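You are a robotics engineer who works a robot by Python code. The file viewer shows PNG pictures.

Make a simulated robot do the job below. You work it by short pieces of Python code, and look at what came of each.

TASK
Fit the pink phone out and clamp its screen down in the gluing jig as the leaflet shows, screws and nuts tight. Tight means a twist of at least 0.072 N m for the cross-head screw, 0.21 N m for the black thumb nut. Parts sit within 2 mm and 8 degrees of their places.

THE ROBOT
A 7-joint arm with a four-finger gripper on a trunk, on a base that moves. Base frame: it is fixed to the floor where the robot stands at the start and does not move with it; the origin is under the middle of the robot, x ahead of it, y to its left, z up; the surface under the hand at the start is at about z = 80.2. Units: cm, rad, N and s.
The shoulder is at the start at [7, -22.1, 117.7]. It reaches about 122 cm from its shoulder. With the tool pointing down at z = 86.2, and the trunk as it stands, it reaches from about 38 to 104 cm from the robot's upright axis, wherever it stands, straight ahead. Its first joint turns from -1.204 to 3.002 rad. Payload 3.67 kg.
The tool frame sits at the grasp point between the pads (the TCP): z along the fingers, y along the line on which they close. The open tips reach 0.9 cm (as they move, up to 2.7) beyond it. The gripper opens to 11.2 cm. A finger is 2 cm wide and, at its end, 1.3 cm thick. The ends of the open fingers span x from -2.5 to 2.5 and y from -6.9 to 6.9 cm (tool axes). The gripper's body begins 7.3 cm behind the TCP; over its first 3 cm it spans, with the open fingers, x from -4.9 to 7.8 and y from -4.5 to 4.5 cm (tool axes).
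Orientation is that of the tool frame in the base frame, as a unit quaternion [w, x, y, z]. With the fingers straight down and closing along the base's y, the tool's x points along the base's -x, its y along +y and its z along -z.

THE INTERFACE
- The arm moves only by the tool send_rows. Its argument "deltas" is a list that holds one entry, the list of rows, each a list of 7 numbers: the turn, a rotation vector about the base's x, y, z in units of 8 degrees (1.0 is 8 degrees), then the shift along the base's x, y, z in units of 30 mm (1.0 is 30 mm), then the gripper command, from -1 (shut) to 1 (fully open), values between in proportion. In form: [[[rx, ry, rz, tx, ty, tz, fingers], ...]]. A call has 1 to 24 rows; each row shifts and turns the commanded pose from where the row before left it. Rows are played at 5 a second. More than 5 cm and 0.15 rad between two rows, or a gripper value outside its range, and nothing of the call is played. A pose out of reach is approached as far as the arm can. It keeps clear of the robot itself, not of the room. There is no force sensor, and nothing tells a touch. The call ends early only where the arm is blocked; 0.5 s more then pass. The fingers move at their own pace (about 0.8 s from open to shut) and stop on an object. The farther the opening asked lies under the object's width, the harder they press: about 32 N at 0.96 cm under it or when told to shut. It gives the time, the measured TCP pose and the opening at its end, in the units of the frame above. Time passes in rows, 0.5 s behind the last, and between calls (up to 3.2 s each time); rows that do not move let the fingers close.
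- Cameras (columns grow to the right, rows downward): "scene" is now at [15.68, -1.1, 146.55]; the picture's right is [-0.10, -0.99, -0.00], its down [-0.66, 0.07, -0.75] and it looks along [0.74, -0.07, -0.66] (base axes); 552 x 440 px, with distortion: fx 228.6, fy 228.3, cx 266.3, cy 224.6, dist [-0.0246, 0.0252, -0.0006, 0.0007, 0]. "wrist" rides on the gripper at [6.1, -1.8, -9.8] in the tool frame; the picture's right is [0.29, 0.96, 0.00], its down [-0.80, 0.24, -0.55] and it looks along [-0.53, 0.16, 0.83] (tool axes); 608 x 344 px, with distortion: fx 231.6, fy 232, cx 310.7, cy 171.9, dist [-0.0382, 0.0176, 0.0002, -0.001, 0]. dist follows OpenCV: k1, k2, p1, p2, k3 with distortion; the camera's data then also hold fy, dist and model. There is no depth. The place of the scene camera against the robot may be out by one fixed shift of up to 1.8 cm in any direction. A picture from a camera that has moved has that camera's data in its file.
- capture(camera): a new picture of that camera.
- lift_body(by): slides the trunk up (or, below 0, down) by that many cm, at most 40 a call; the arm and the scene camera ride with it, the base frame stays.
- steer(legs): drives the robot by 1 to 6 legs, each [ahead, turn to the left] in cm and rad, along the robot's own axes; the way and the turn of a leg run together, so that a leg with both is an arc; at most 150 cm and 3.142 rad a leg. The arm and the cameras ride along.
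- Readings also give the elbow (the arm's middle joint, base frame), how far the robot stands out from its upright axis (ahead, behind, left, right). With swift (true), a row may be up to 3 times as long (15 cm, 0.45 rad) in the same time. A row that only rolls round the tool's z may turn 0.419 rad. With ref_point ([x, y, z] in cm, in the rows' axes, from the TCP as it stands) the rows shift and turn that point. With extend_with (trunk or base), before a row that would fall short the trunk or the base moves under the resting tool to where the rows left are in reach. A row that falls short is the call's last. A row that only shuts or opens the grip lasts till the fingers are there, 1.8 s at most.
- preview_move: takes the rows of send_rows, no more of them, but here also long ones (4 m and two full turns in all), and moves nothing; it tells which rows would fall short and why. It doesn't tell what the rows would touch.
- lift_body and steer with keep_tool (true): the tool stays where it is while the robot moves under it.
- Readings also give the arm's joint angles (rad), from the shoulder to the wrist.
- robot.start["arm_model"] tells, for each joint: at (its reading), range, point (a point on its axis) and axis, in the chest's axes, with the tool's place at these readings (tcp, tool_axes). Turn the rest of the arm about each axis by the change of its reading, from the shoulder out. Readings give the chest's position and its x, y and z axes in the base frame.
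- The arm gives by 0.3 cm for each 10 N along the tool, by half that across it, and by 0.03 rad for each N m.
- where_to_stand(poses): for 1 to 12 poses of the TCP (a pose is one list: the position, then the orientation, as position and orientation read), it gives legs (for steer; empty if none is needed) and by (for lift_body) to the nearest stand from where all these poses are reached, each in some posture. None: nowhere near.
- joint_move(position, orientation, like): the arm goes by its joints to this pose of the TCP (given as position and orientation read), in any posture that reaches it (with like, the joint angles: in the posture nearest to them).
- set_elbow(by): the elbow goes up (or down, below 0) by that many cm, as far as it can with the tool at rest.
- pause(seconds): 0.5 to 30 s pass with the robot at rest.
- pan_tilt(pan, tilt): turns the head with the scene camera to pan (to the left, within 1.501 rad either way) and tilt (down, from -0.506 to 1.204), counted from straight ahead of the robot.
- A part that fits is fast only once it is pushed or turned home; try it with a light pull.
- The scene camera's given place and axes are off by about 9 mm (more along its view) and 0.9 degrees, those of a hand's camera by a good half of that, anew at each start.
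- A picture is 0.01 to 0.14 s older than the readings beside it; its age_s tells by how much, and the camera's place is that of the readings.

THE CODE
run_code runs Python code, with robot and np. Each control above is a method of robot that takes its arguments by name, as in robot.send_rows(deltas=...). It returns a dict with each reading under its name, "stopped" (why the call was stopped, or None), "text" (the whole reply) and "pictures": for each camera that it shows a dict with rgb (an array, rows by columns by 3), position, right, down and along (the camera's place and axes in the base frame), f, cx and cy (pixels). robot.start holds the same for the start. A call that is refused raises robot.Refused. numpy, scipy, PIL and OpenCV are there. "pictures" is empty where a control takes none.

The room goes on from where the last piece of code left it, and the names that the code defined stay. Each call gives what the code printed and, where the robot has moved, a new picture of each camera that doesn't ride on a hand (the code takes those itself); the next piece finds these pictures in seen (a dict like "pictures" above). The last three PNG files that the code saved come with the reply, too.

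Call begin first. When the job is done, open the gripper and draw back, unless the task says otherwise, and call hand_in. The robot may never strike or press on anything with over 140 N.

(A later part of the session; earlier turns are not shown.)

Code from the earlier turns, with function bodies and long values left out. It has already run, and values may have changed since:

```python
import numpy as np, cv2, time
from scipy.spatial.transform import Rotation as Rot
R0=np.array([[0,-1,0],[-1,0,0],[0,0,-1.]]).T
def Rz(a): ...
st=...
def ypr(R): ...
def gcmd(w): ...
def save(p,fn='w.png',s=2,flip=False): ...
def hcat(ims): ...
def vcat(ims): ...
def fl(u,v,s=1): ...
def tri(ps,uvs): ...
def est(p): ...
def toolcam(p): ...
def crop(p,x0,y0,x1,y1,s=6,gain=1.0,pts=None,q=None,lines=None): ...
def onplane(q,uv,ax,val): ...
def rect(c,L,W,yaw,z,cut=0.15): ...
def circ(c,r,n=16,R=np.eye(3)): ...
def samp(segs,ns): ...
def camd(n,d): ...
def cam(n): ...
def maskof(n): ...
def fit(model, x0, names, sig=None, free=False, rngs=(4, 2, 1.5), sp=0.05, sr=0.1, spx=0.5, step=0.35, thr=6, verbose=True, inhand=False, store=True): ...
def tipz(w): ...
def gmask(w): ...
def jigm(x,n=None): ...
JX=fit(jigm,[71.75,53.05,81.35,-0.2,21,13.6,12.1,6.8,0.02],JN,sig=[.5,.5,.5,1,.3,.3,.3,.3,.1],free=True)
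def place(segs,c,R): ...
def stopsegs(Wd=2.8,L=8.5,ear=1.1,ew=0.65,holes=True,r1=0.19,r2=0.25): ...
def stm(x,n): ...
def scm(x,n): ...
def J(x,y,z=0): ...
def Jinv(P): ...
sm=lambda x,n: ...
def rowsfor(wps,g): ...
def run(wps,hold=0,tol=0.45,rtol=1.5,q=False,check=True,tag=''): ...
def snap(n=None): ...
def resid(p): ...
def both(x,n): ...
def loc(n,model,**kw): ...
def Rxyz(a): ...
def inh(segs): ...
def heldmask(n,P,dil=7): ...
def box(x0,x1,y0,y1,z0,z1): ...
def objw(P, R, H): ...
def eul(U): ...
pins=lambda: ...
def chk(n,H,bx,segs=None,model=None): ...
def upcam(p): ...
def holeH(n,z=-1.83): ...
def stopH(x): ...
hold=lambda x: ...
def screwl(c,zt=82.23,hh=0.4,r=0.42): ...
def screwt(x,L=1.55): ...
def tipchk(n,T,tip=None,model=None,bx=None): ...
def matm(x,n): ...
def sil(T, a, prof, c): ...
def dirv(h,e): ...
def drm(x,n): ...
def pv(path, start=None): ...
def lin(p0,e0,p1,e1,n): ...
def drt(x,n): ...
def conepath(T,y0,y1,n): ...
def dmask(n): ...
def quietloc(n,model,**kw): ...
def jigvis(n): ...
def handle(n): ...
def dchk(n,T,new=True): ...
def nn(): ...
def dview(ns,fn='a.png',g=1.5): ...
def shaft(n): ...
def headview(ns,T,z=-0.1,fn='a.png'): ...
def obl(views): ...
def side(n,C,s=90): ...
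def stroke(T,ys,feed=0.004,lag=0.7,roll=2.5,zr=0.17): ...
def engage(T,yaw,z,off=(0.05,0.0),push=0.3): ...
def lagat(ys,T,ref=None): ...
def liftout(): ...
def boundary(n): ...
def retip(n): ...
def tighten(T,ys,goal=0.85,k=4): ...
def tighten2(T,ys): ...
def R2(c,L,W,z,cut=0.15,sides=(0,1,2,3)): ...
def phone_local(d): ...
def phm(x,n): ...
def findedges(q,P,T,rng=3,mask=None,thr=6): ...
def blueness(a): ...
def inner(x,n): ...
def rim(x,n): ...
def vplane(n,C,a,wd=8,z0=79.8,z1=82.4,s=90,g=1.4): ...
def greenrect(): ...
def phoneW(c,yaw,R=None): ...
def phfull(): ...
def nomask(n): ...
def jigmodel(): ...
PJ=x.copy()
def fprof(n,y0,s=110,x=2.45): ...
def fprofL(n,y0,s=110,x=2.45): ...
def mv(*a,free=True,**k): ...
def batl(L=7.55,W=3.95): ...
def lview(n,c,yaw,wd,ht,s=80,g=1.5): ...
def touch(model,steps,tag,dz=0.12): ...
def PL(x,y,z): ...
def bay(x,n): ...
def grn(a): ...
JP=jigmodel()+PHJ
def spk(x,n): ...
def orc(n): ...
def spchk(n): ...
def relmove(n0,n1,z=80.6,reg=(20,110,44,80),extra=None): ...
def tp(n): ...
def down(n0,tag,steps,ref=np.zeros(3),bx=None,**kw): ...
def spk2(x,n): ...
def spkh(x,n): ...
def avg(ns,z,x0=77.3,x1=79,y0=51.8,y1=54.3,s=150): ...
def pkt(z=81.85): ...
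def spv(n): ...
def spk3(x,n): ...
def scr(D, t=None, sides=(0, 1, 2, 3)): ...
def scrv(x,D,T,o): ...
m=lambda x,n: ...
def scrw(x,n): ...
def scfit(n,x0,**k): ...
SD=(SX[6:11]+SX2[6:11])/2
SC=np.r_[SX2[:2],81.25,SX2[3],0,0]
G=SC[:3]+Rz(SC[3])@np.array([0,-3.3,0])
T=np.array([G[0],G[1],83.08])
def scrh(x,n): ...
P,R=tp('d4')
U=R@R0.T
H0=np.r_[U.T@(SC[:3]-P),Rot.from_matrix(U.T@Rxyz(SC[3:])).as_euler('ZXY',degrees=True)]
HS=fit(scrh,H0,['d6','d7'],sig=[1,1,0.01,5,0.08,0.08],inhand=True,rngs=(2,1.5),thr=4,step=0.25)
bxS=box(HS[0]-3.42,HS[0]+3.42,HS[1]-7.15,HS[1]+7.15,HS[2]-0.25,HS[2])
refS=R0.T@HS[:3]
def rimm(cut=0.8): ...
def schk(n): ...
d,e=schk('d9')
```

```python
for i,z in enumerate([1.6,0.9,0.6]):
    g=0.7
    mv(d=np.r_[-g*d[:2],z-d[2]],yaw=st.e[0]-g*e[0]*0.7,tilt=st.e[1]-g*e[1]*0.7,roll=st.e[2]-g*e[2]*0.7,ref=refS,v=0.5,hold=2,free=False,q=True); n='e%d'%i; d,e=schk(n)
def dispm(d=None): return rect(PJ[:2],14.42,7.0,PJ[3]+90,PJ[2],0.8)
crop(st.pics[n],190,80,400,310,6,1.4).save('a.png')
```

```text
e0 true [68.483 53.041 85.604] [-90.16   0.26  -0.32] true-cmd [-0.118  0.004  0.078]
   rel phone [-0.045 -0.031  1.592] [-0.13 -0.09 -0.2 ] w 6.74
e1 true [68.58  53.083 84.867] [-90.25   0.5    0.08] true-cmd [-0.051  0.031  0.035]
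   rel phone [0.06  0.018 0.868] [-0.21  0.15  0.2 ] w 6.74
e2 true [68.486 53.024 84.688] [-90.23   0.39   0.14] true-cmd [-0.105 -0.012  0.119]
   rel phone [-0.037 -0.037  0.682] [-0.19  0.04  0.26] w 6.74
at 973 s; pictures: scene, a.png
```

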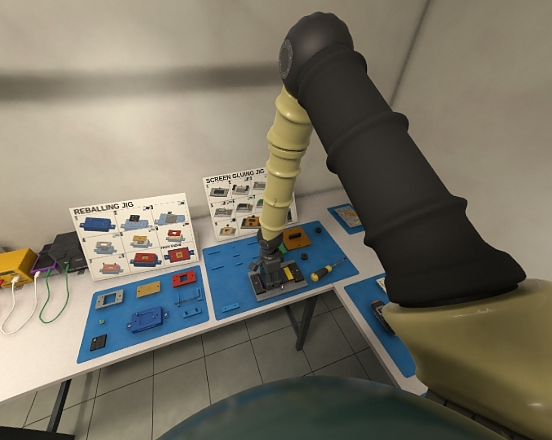

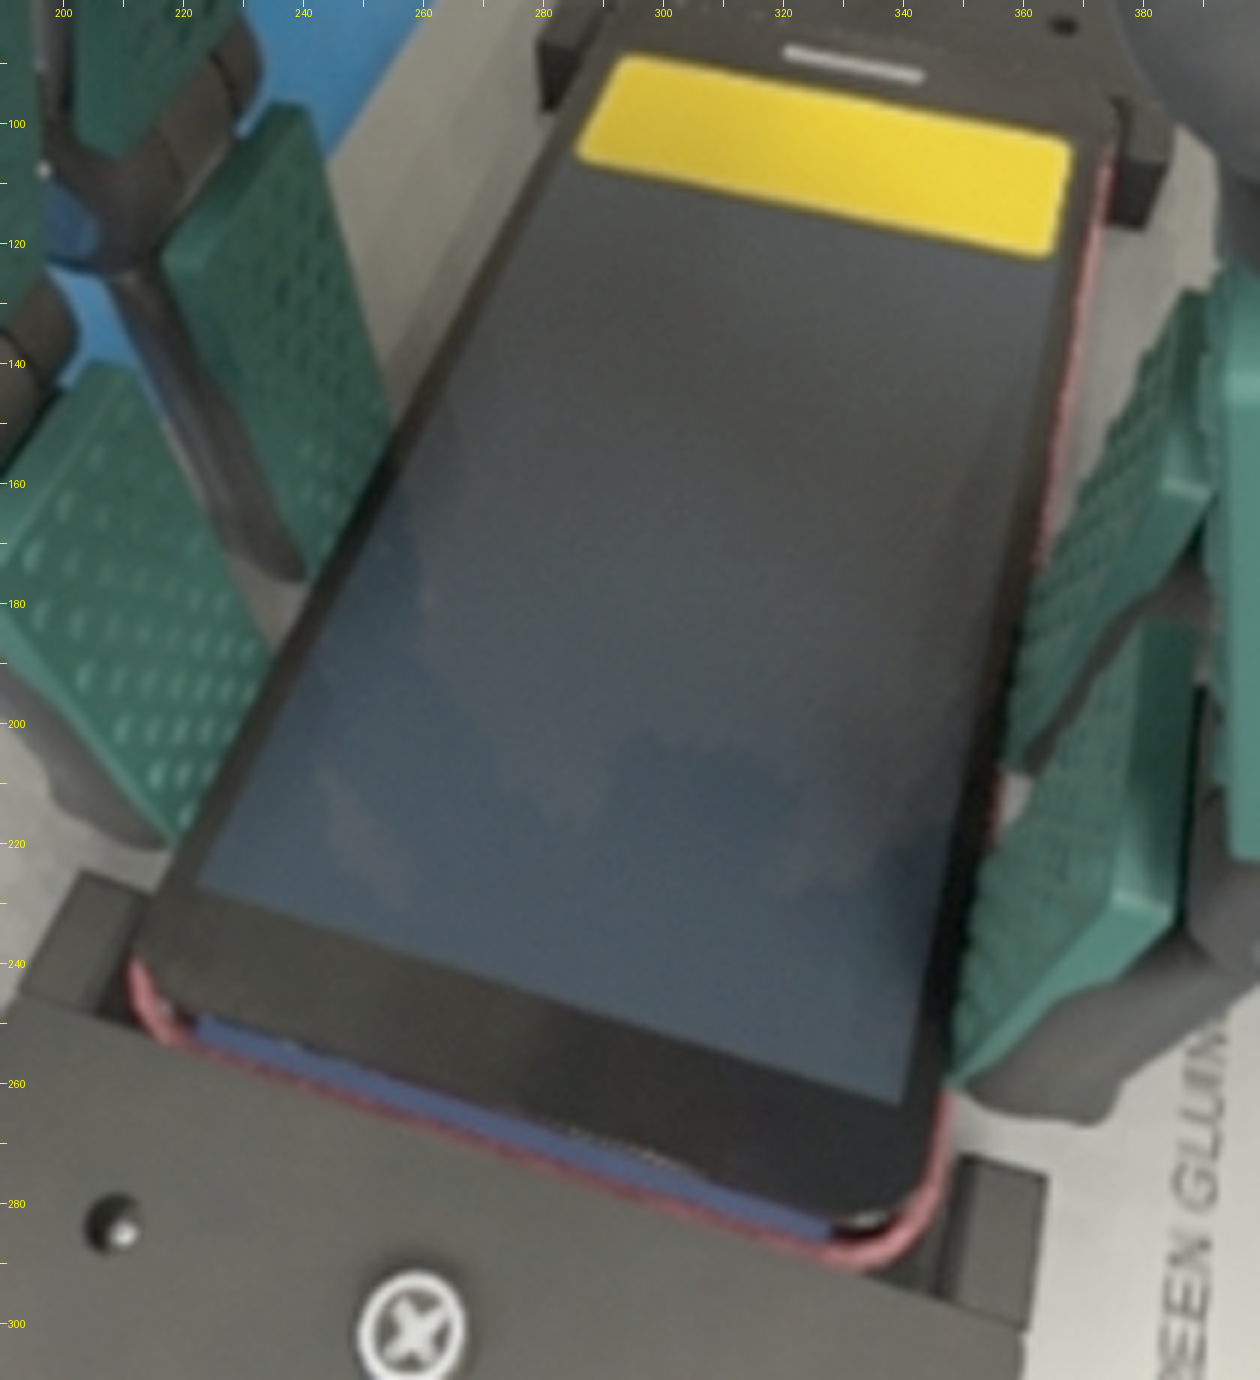

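```python
mv(d=(0.0,0.0,-0.12),yaw=st.e[0]+0.15,roll=st.e[2]-0.15,ref=refS,hold=1,free=False,q=True); d,e=schk('e3')
for i in range(4):
    mv(d=np.r_[-0.3*d[:2],-0.1],ref=refS,v=0.5,hold=1,free=False,q=True); n='e%d'%(i+4); d,e=schk(n)
    if tp(n)[0][2]-st.cp[2]>0.17: break
crop(st.pics[n],190,80,400,310,6,1.4).save('a.png')
```

```text
e3 true [68.467 53.055 84.677] [-89.86   0.32  -0.02] true-cmd [-0.124  0.023  0.229]
   rel phone [-0.058  0.01   0.667] [ 0.18 -0.03  0.1 ] w 6.74
e4 true [68.467 53.058 84.669] [-89.81   0.29  -0.03] true-cmd [-0.141  0.028  0.321]
   rel phone [-0.059  0.015  0.658] [ 0.22 -0.06  0.09] w 6.74
at 974 s; pictures: scene, a.png
```

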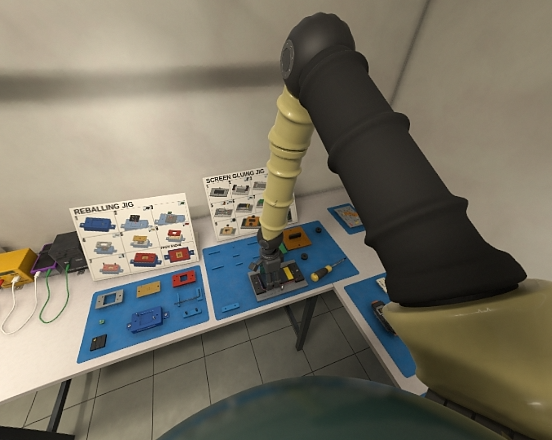

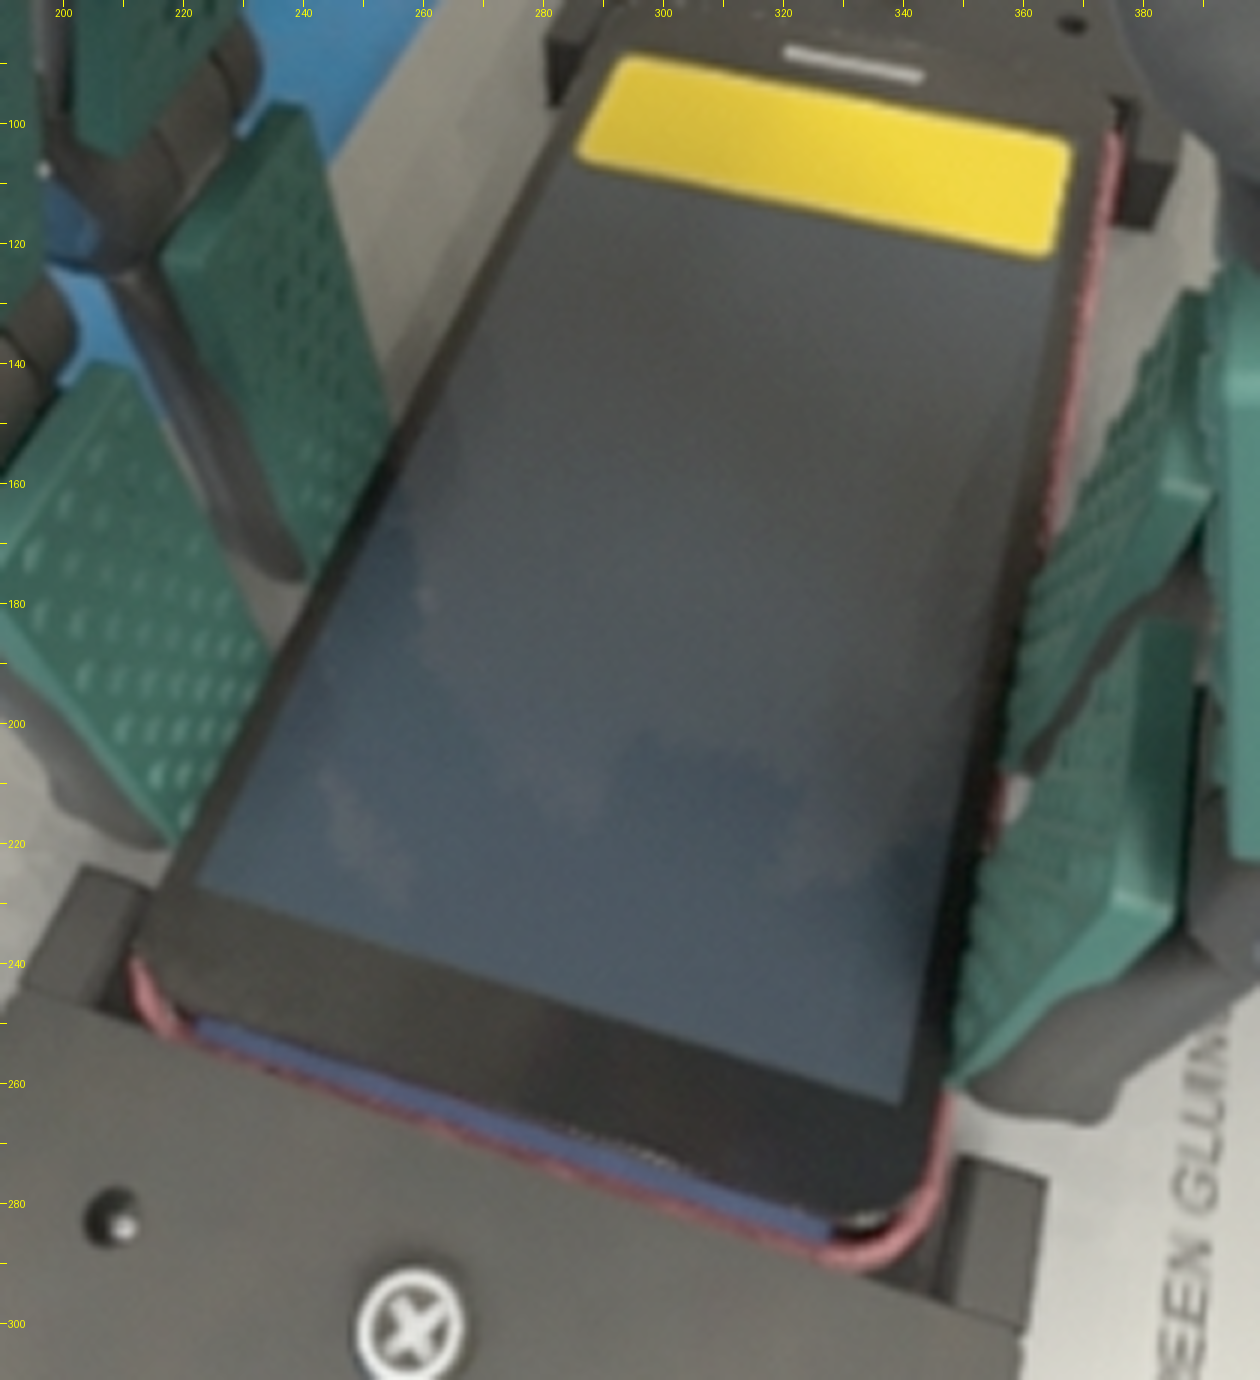

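```python
q=toolcam(st.pics['e4'])
for uv in [(348.5,260.5),(218,221)]: print(onplane(q,fl(*uv),0,2.45))
print(onplane(q,fl(356.5,208),0,-0.5))
mv(d=(0,0,0.6),v=0.3,free=False,q=True); mv(d=(0,0,3.8),v=1.2,q=True)
SC2=np.array([67.9,70.6,81.25])
mv(SC2+[0,0,5.5],yaw=2,tilt=0,roll=0,ref=refS,v=1.5,wv=6,q=True)
mv(SC2+[0,0,0.6],ref=refS,v=1.0,hold=2); snap('f0'); heldmask('f0',bxS); save(st.pics['f0'],'w.png',2,True)
last=down('f0','fa',[0.25,0.15,0.1,0.1],refS,bx=bxS,z=81.0)
```

```text
[[ 2.45  -3.479  2.155]]
[[2.45  3.607 2.23 ]]
[[-0.5   -3.434  2.253]]
 p [67.874 67.328 83.65 ] err [-0.11   0.032 -0.021] ypr [ 1.8  0.4 -0.3] rerr [ 0.4  -0.26 -0.18] w 6.74 j [ 1.88  0.38  0.48  1.61  1.98  0.64 -2.31] t 981.1 
fa0 ref [67.857 70.621 81.647] true-cmd [-0.021  0.014  0.052] ypr [ 1.85  0.38 -0.29] nf 58 read dz 0.01 w 6.74
fa1 ref [67.855 70.594 81.561] true-cmd [-0.023 -0.013  0.115] ypr [ 1.77  0.99 -0.44] nf 53 read dz 0.08 w 6.74
fa2 ref [67.859 70.596 81.538] true-cmd [-0.019 -0.011  0.192] ypr [ 1.79  1.03 -0.42] nf 56 read dz 0.19 w 6.74
fa3 ref [67.859 70.518 81.359] true-cmd [-0.019 -0.089  0.113] ypr [ 1.79  1.08 -0.39] nf 53 read dz 0.09 w 6.74
at 983 s; pictures: scene, w.png
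```

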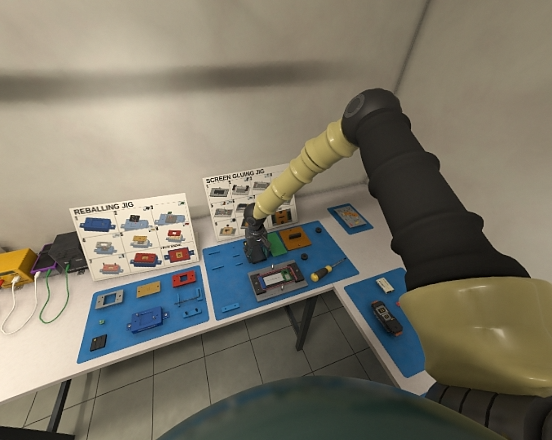

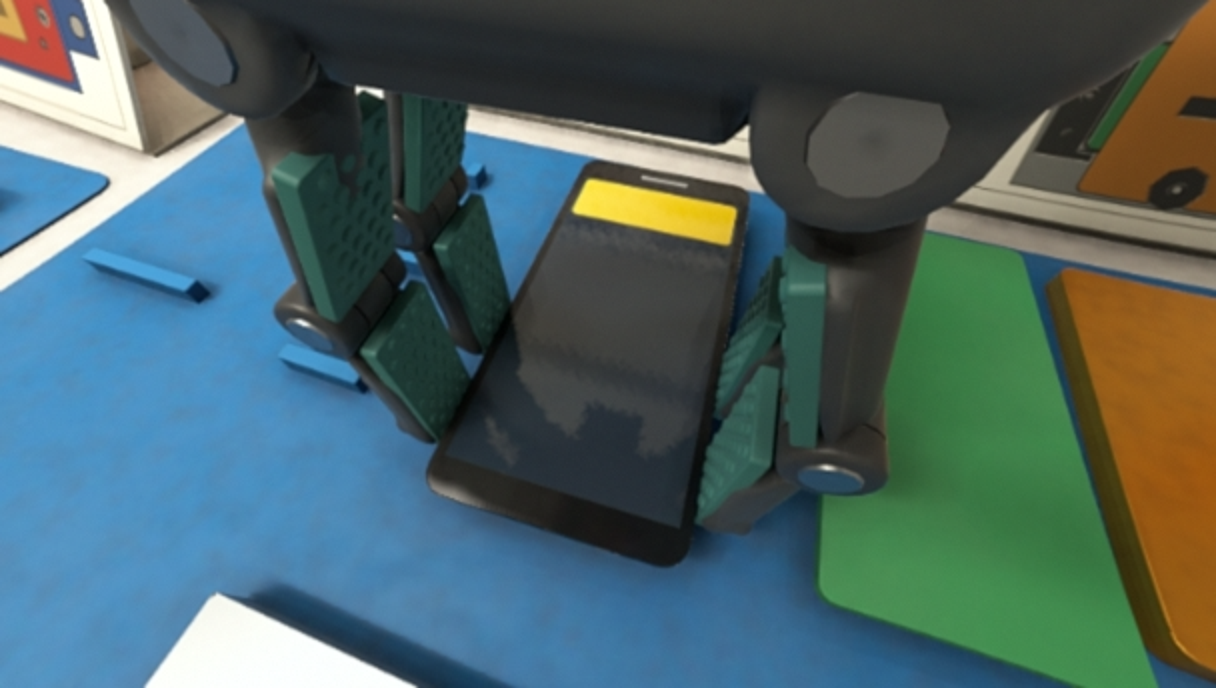

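```python
for n in ['e4','fa3']:
    mk=st.pics[n].pop('mask'); fit(scrh,HS,[n],sig=[1,1,1,5,5,5],inhand=True,rngs=(2,1.5),thr=4,step=0.25); st.pics[n]['mask']=mk
for n in ['f0','fa0','fa1','fa2','fa3']: p=st.pics[n]; print(n,p['tp'],p['ep'],ypr(p['eR']).round(2),ypr(p['cR']).round(2))
last=down(last,'fb',[0.08,0.08],refS,bx=bxS,z=81.0)
```

```text
fit [ 0.027  3.307 -1.843 -0.028  0.02   0.279] sd [0.012 0.011 0.029 0.108 0.237 0.32 ]
   e4 n 94 med 0.08 
fit [ 0.025  3.31  -1.831 -0.172 -0.348  0.198] sd [0.014 0.011 0.027 0.107 0.199 0.286]
   fa3 n 112 med 0.12 
f0 [67.874 67.328 83.65 ] [67.936 67.296 83.685] [ 1.88  0.38 -0.3 ] [2. 0. 0.]
fa0 [67.972 67.338 83.43 ] [67.964 67.296 83.434] [ 1.9   0.4  -0.23] [2. 0. 0.]
fa1 [68.042 67.345 83.35 ] [68.016 67.302 83.329] [ 1.86  0.36 -0.24] [2. 0. 0.]
fa2 [68.035 67.352 83.36 ] [68.009 67.304 83.3  ] [ 1.87  0.37 -0.24] [2. 0. 0.]
fa3 [68.078 67.2   83.16 ] [68.025 67.257 83.167] [ 1.87  0.41 -0.24] [2. 0. 0.]
fb0 ref [67.8   70.577 81.315] true-cmd [-0.078 -0.029  0.15 ] ypr [ 1.79  1.05 -0.41] nf 59 read dz -0.05 w 6.74
fb1 ref [67.792 70.506 81.266] true-cmd [-0.086 -0.1    0.18 ] ypr [ 1.81  1.32 -0.43] nf 55 read dz 0.22 w 6.74
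at 984 s; pictures: scene
```

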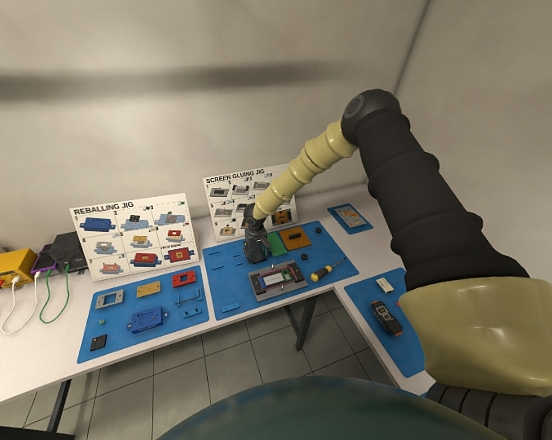

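```python
mv(d=(0,0,0.06),hold=1,free=False,q=True)
mv(w=7.3,hold=3,free=False); snap('g0')
x=fit(scrw,np.r_[67.85,70.55,81.25,1.8,0,0],['g0'],sig=[1,1,0.001,5,0.001,0.001],rngs=(3,2,1.5),thr=4,step=0.25)
SC=x.copy(); P,R=loc('g0',scrw(SC,'g0'),rngs=(3,2,1.5))
G=SC[:3]+Rz(SC[3])@np.array([0,-3.3,2.08])
mv(d=G-P,hold=2,free=False,q=True); snap('g1'); P,R=loc('g1',scrw(SC,'g1'),rngs=(3,2,1.5)); print(P-G)
crop(st.pics['g1'],170,70,420,300,5,1.3,q=cam('g1'),lines=scrw(SC,'g1')).save('a.png')
```

```text
p [67.861 67.313 83.1  ] err [-0.101  0.01   0.133] ypr [ 1.8  0.4 -0.2] rerr [ 0.43 -0.15 -0.18] w 7.33 j [ 1.87  0.37  0.48  1.61  1.98  0.63 -2.31] t 986.3 
fit [67.885 70.541 81.25   1.631 -0.    -0.   ] sd [0.005 0.006 0.001 0.072 0.001 0.001]
   g0 n 133 med 0.21 
   g0 n 91 med 0.13 [ 0.026 -0.037  0.065 -0.059  0.024 -0.013]
g0 true [67.995 67.24  83.134] [ 1.84  0.36 -0.18] true-cmd [ 0.033 -0.063  0.168]
   g1 n 93 med 0.14 [-0.024 -0.027  0.125 -0.028  0.041 -0.044]
g1 true [67.9   67.198 83.302] [ 1.86  0.38 -0.21] true-cmd [-0.045 -0.107  0.14 ]
[-0.078 -0.044 -0.028]
at 987 s; pictures: scene, a.png
```

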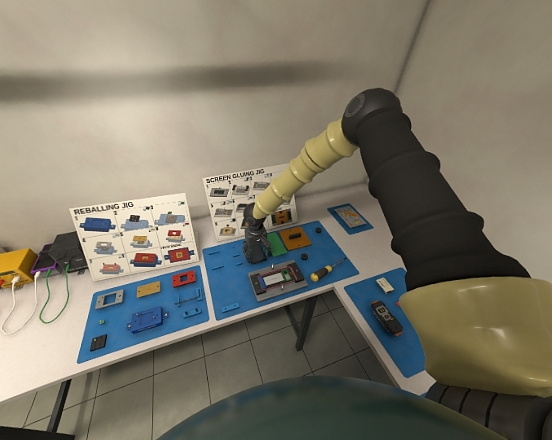

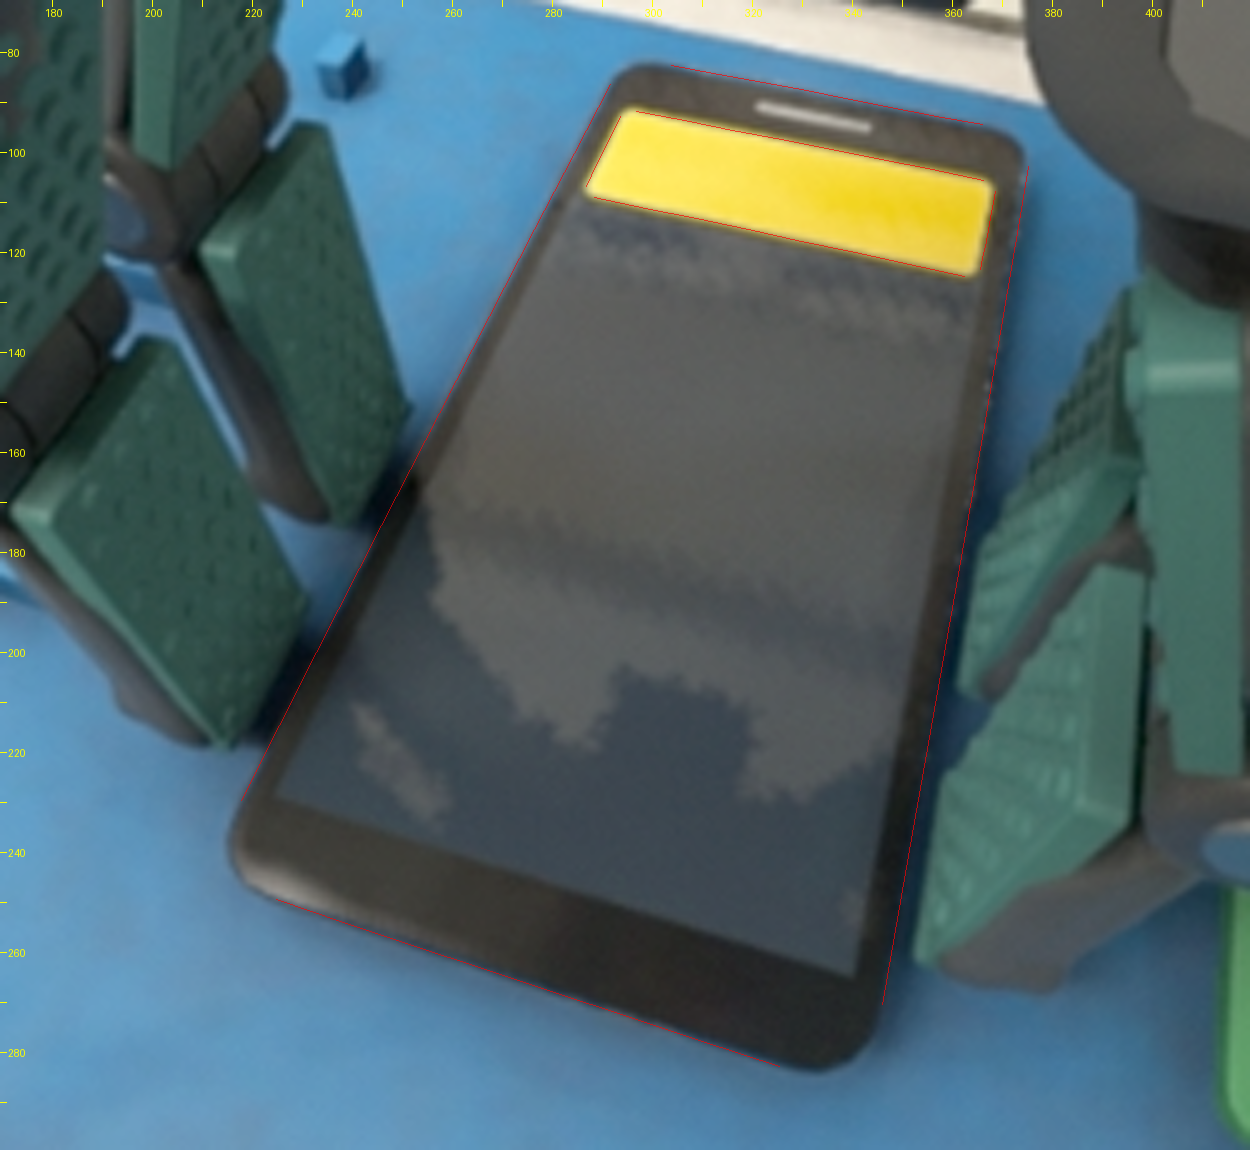

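```python
mv(w=6.95,hold=2,free=False,q=True); mv(w=6.3,hold=3,free=False); snap('g2'); P,R=loc('g2',scrw(SC,'g2'),rngs=(3,2,1.5))
U=R@R0.T; H0=np.r_[U.T@(SC[:3]-P),Rot.from_matrix(U.T@Rxyz(SC[3:])).as_euler('ZXY',degrees=True)]; print(H0)
mv(d=(0,0,0.3),v=0.15,hold=2,free=False,q=True); snap('g3')
mv(d=(0,0,0.4),v=0.2,hold=6,free=False); snap('g4')
for n in ('g2','g3','g4'): fit(scrh,H0,[n],sig=[1,1,1,5,5,5],inhand=True,rngs=(2,1.5),thr=4,step=0.25)
crop(st.pics['g4'],170,70,420,300,5,1.3).save('a.png')
```

```text
p [67.837 67.126 83.11 ] err [-0.108 -0.18  -0.052] ypr [ 1.9  0.3 -0.2] rerr [ 0.29 -0.22 -0.07] w 6.83 j [ 1.87  0.37  0.48  1.61  1.98  0.63 -2.31] t 989.0 
   g2 n 78 med 0.11 [ 0.044  0.008  0.066  0.03  -0.011 -0.09 ]
g2 true [67.959 67.233 83.229] [ 1.86  0.34 -0.27] true-cmd [ 0.014 -0.073  0.067]
[ 0.024  3.298 -1.999 -0.23  -0.337  0.267]
 p [67.969 67.224 84.03 ] err [ 0.024 -0.081  0.168] ypr [ 1.9  0.3 -0.2] rerr [ 0.29 -0.22 -0.07] w 6.83 j [ 1.88  0.38  0.48  1.62  1.99  0.64 -2.31] t 991.6 
fit [ 0.029  3.296 -1.995 -0.16  -0.382  0.379] sd [0.014 0.011 0.027 0.107 0.202 0.289]
   g2 n 113 med 0.12 
fit [ 0.032  3.297 -1.991 -0.122 -0.466  0.424] sd [0.018 0.013 0.032 0.128 0.237 0.3  ]
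   g3 n 113 med 0.11 
fit [ 0.024  3.311 -2.019 -0.186 -0.245  0.536] sd [0.013 0.011 0.026 0.099 0.188 0.282]
   g4 n 113 med 0.09
at 992 s; pictures: scene, a.png
```

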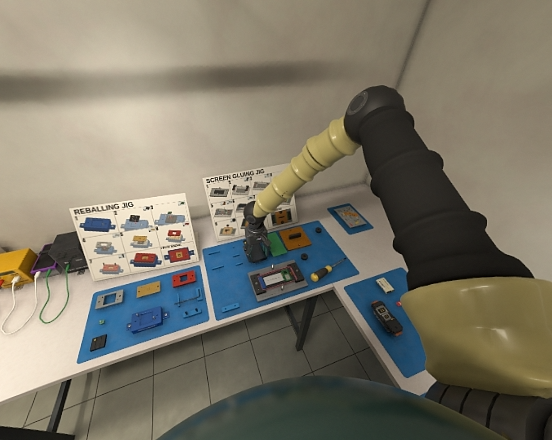

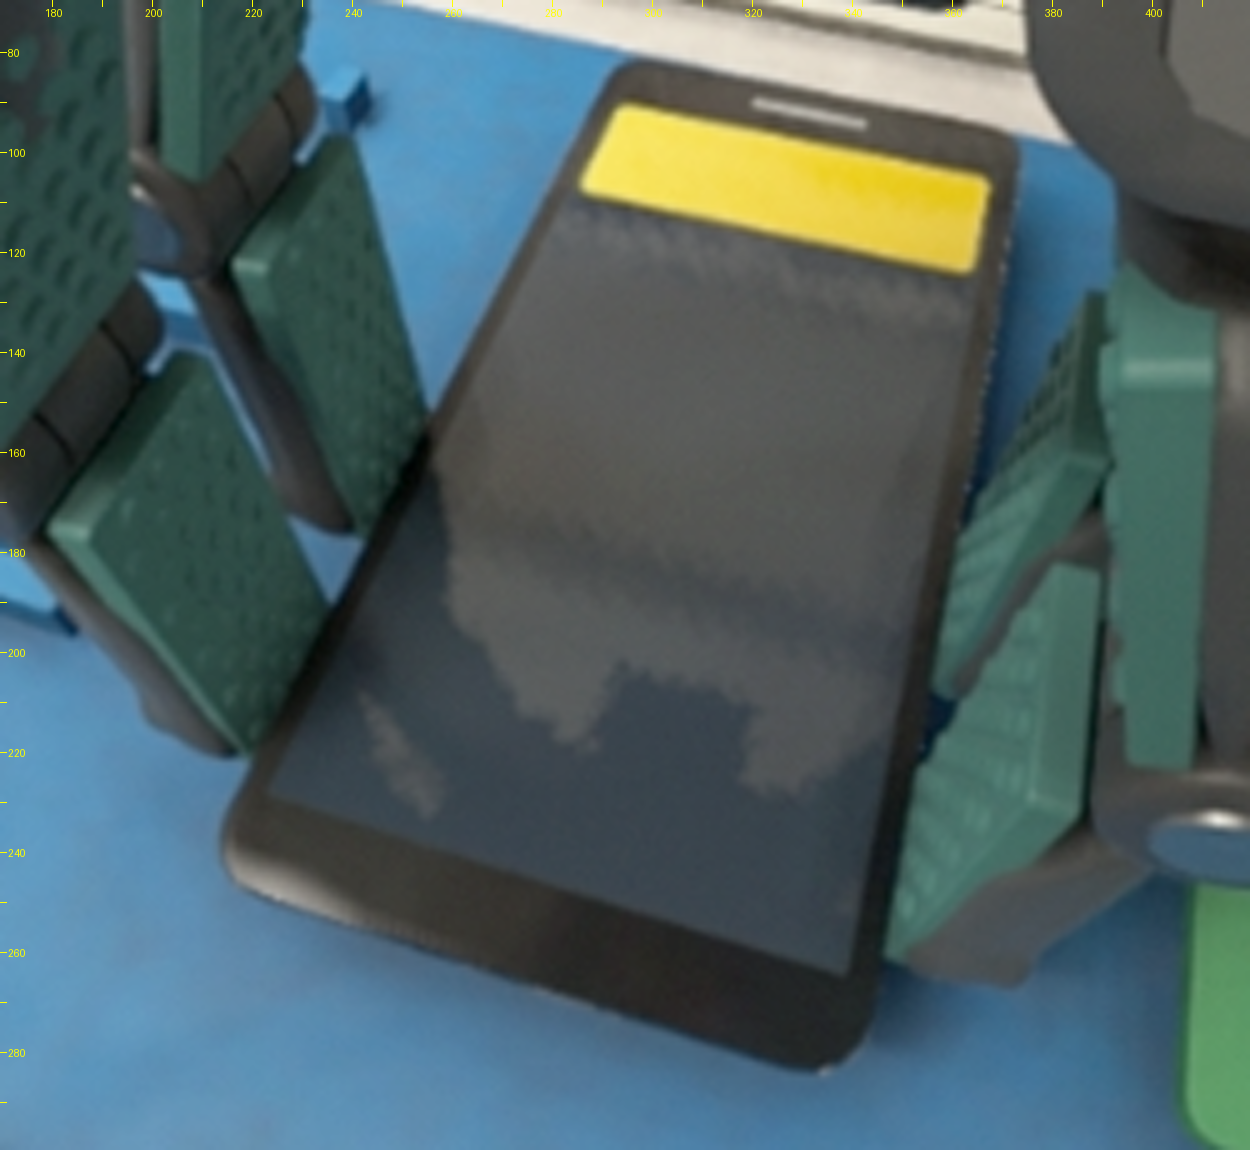

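```python
HS=fit(scrh,H0,['g2','g3','g4'],sig=[1,1,0.01,5,0.08,0.08],inhand=True,rngs=(2,1.5),thr=4,step=0.25)
bxS=box(HS[0]-3.42,HS[0]+3.42,HS[1]-7.15,HS[1]+7.15,HS[2]-0.25,HS[2]); refS=R0.T@HS[:3]
mv(d=(0,0,4.2),v=1.0,q=True)
mv(PJ[:3]+[0,0,4.2],yaw=-90,ref=refS,v=1.2,wv=5,hold=2,q=True); d,e=schk('h0')
mk=st.pics['h0'].pop('mask'); fit(scrh,HS,['h0'],sig=[1,1,1,5,5,5],inhand=True,rngs=(2,1.5),thr=4,step=0.25); st.pics['h0']['mask']=mk
for i,z in enumerate([2.6,1.4,0.9,0.7]):
    g=0.8 if i<2 else 0.5
    mv(d=np.r_[-g*d[:2],z-d[2]],yaw=st.e[0]-g*e[0]*0.8,tilt=st.e[1]-g*e[1]*0.7,roll=st.e[2]-g*e[2]*0.7,ref=refS,v=0.6,hold=2,free=False,q=True); n='h%d'%(i+1); d,e=schk(n)
```

```text
fit [ 0.024  3.301 -2.001 -0.183 -0.35   0.295] sd [0.005 0.004 0.007 0.054 0.053 0.072]
   g2 n 113 med 0.11 
   g3 n 113 med 0.10 
   g4 n 113 med 0.09 
h0 true [68.502 53.034 88.517] [-89.62   0.4   -0.25] true-cmd [-0.026 -0.002  0.091]
   rel phone [-0.023  0.003  4.332] [0.29 0.05 0.05] w 6.83
fit [ 0.074  3.264 -1.917  0.216 -0.945  0.679] sd [0.022 0.014 0.038 0.153 0.275 0.308]
   h0 n 112 med 0.11 
h1 true [68.497 53.003 86.805] [-90.14   0.35  -0.31] true-cmd [-0.05  -0.043  0.109]
   rel phone [-0.029 -0.061  2.617] [-0.23  0.   -0.01] w 6.83
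h2 true [68.508 53.13  85.558] [-90.14   0.4   -0.32] true-cmd [-0.063  0.044  0.079]
   rel phone [-0.017  0.065  1.373] [-0.24  0.05 -0.02] w 6.83
h3 true [68.536 53.155 85.099] [-89.64   0.36  -0.3 ] true-cmd [-0.044  0.107  0.092]
   rel phone [0.009 0.12  0.912] [ 0.27  0.01 -0.01] w 6.83
h4 true [68.504 53.066 84.872] [-89.67   0.37  -0.26] true-cmd [-0.071  0.072  0.076]
   rel phone [-0.021  0.03   0.685] [0.23 0.03 0.04] w 6.83
at 1001 s; pictures: scene
```

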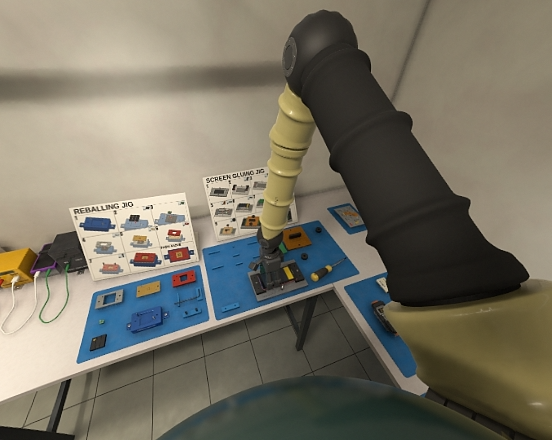

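```python
mv(d=(0.02,-0.02,-0.08),yaw=st.e[0]-0.12,ref=refS,hold=2,free=False,q=True); d,e=schk('h5')
mv(d=np.r_[-0.5*d[:2],-0.06],ref=refS,hold=2,free=False,q=True); d,e=schk('h6')
crop(st.pics['h6'],190,70,400,310,6,1.4).save('a.png')
```

```text
h5 true [68.516 53.014 84.816] [-90.18   0.39  -0.36] true-cmd [-0.079  0.034  0.101]
   rel phone [-0.009 -0.054  0.63 ] [-0.27  0.04 -0.06] w 6.83
h6 true [68.551 53.052 84.756] [-90.2    0.38  -0.36] true-cmd [-0.049  0.044  0.101]
   rel phone [ 0.025 -0.017  0.571] [-0.29  0.03 -0.06] w 6.83
at 1003 s; pictures: scene, a.png
```

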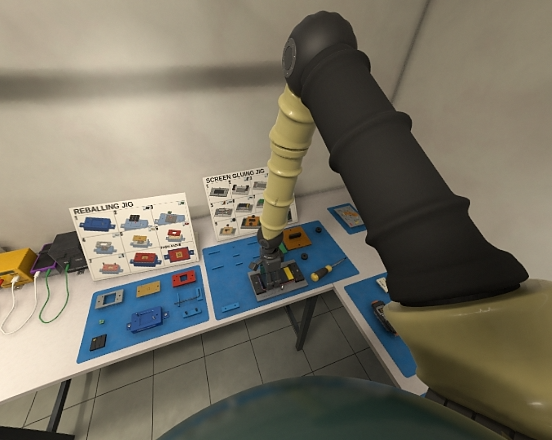

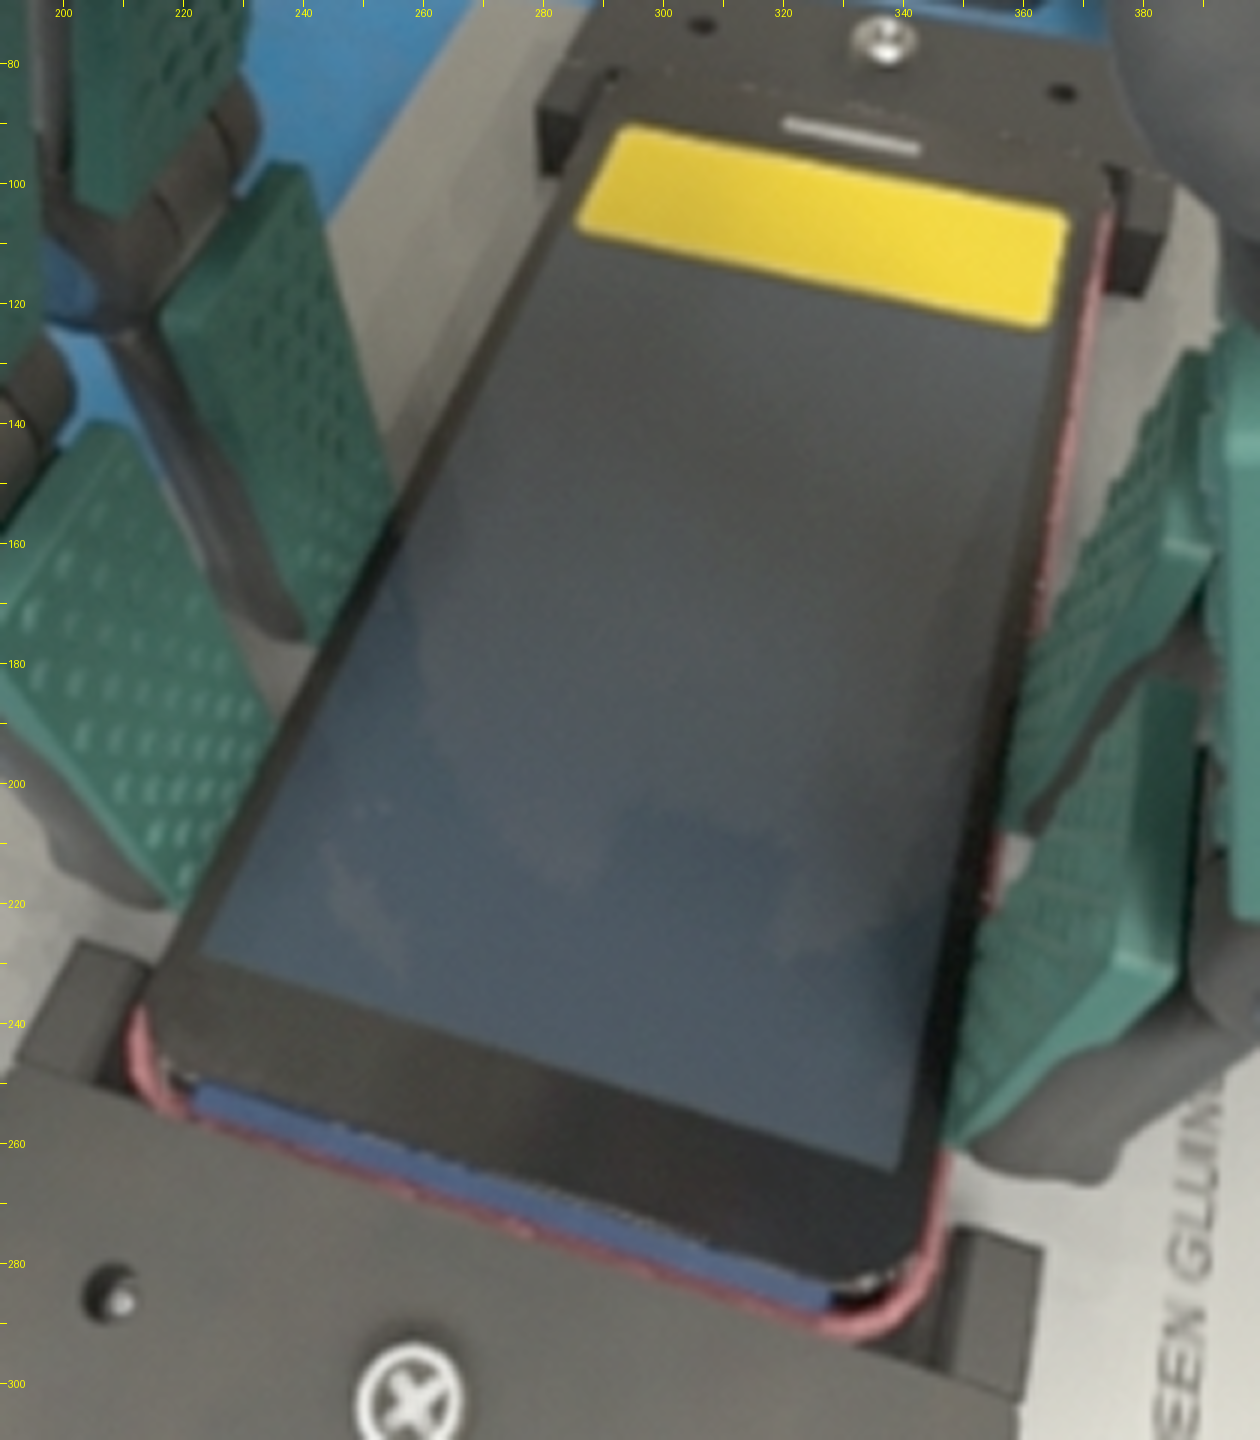

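```python
mv(d=(-0.02,0.005,-0.11),ref=refS,hold=2,free=False,q=True); d,e=schk('h7')
ok=abs(d[0])<0.05 and abs(d[1])<0.045
print(ok)
if ok:
    mv(w=7.2,hold=3,free=False); snap('h8')
    mv(d=(0,0,1.0),v=0.5,hold=1,free=False,q=True); snap('h9')
    hcat([crop(st.pics[n],190,70,400,320,4,1.4) for n in ('h8','h9')]).save('a.png')
```

```text
h7 true [68.558 53.086 84.671] [-90.16   0.31  -0.36] true-cmd [-0.021  0.074  0.126]
   rel phone [0.03  0.02  0.481] [-0.25 -0.04 -0.06] w 6.83
True
 p [68.596 52.989 84.65 ] err [ 0.016 -0.024  0.105] ypr [-90.1   0.1  -0.3] rerr [-0.3  -0.2   0.06] w 7.16 j [ 2.08  0.05  0.08  1.98  2.41  0.15 -0.84] t 1004.8
at 1006 s; pictures: scene, a.png
```

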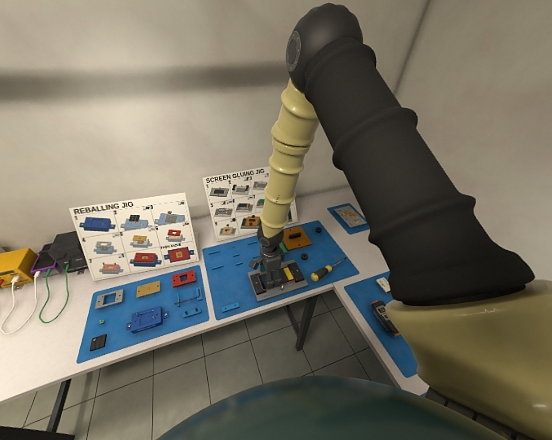

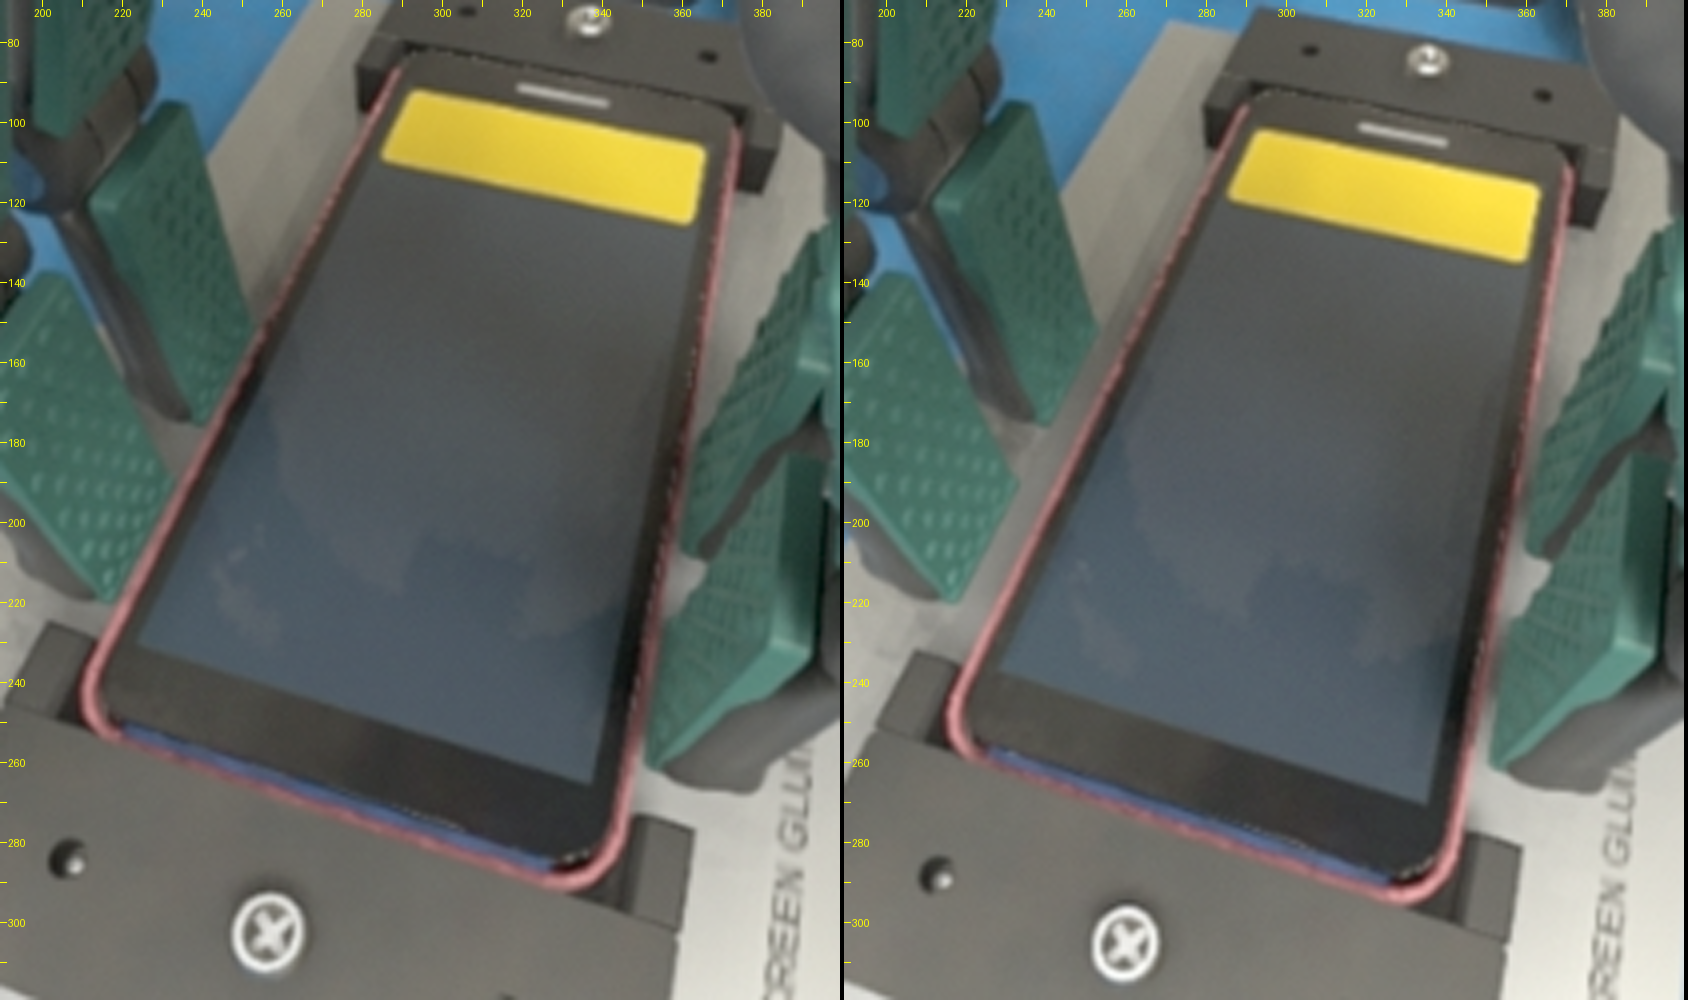

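```python
mv(d=(0,0,3.5),v=1.5,q=True); mv(w=11.2,roll=0,hold=2,q=True)
def survey(tag,c=(71.8,53),zs=(87.5,),back=2.0,tilt=35,zup=90):
    ns=[]
    order=[-90,0,-180,-270] if st.e[0]>-135 else [-270,-180,-90,0]
    if st.e[0]>-45: order=[0,-90,-180,-270]
    for yw in order:
        mv((c[0],c[1],zup),tilt=0,q=True); mv(yaw=yw,q=True)
        o=Rz(yw)@np.array([0,-1,0])*(back+(2.5 if yw in(-90,-270) else 0))
        mv((c[0]+o[0],c[1]+o[1],zs[0]),tilt=tilt,hold=1,q=True); n='%s%d'%(tag,-yw//90); snap(n); ns.append(n)
    mv((c[0],c[1],zup),tilt=0,q=True)
    return sorted(ns)
names=survey('i',zs=(88.2,))
JM=jigmodel()
for n in names: loc(n,JM,verbose=False)
vcat([hcat([crop(st.pics[n],130,130,470,330,2.7,1.4) if False else crop(st.pics[n],140,130,450,320,3,1.4) for n in ns]) for ns in (names[:2],names[2:])]).save('a.png')
```

```text
i0 true [71.822 50.981 88.192] [ 0.01 35.26 -0.13] true-cmd [ 0.024 -0.007 -0.008]
i1 true [67.207 53.119 88.234] [-89.91  35.44  -0.39] true-cmd [-0.097  0.122  0.006]
i2 true [71.873 55.193 88.124] [-179.81   35.34   -0.47] true-cmd [ 0.055  0.191 -0.094]
i3 true [76.305 53.127 88.164] [90.14 35.43 -0.28] true-cmd [ 0.012  0.118 -0.028]
at 1035 s; pictures: scene, a.png
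```

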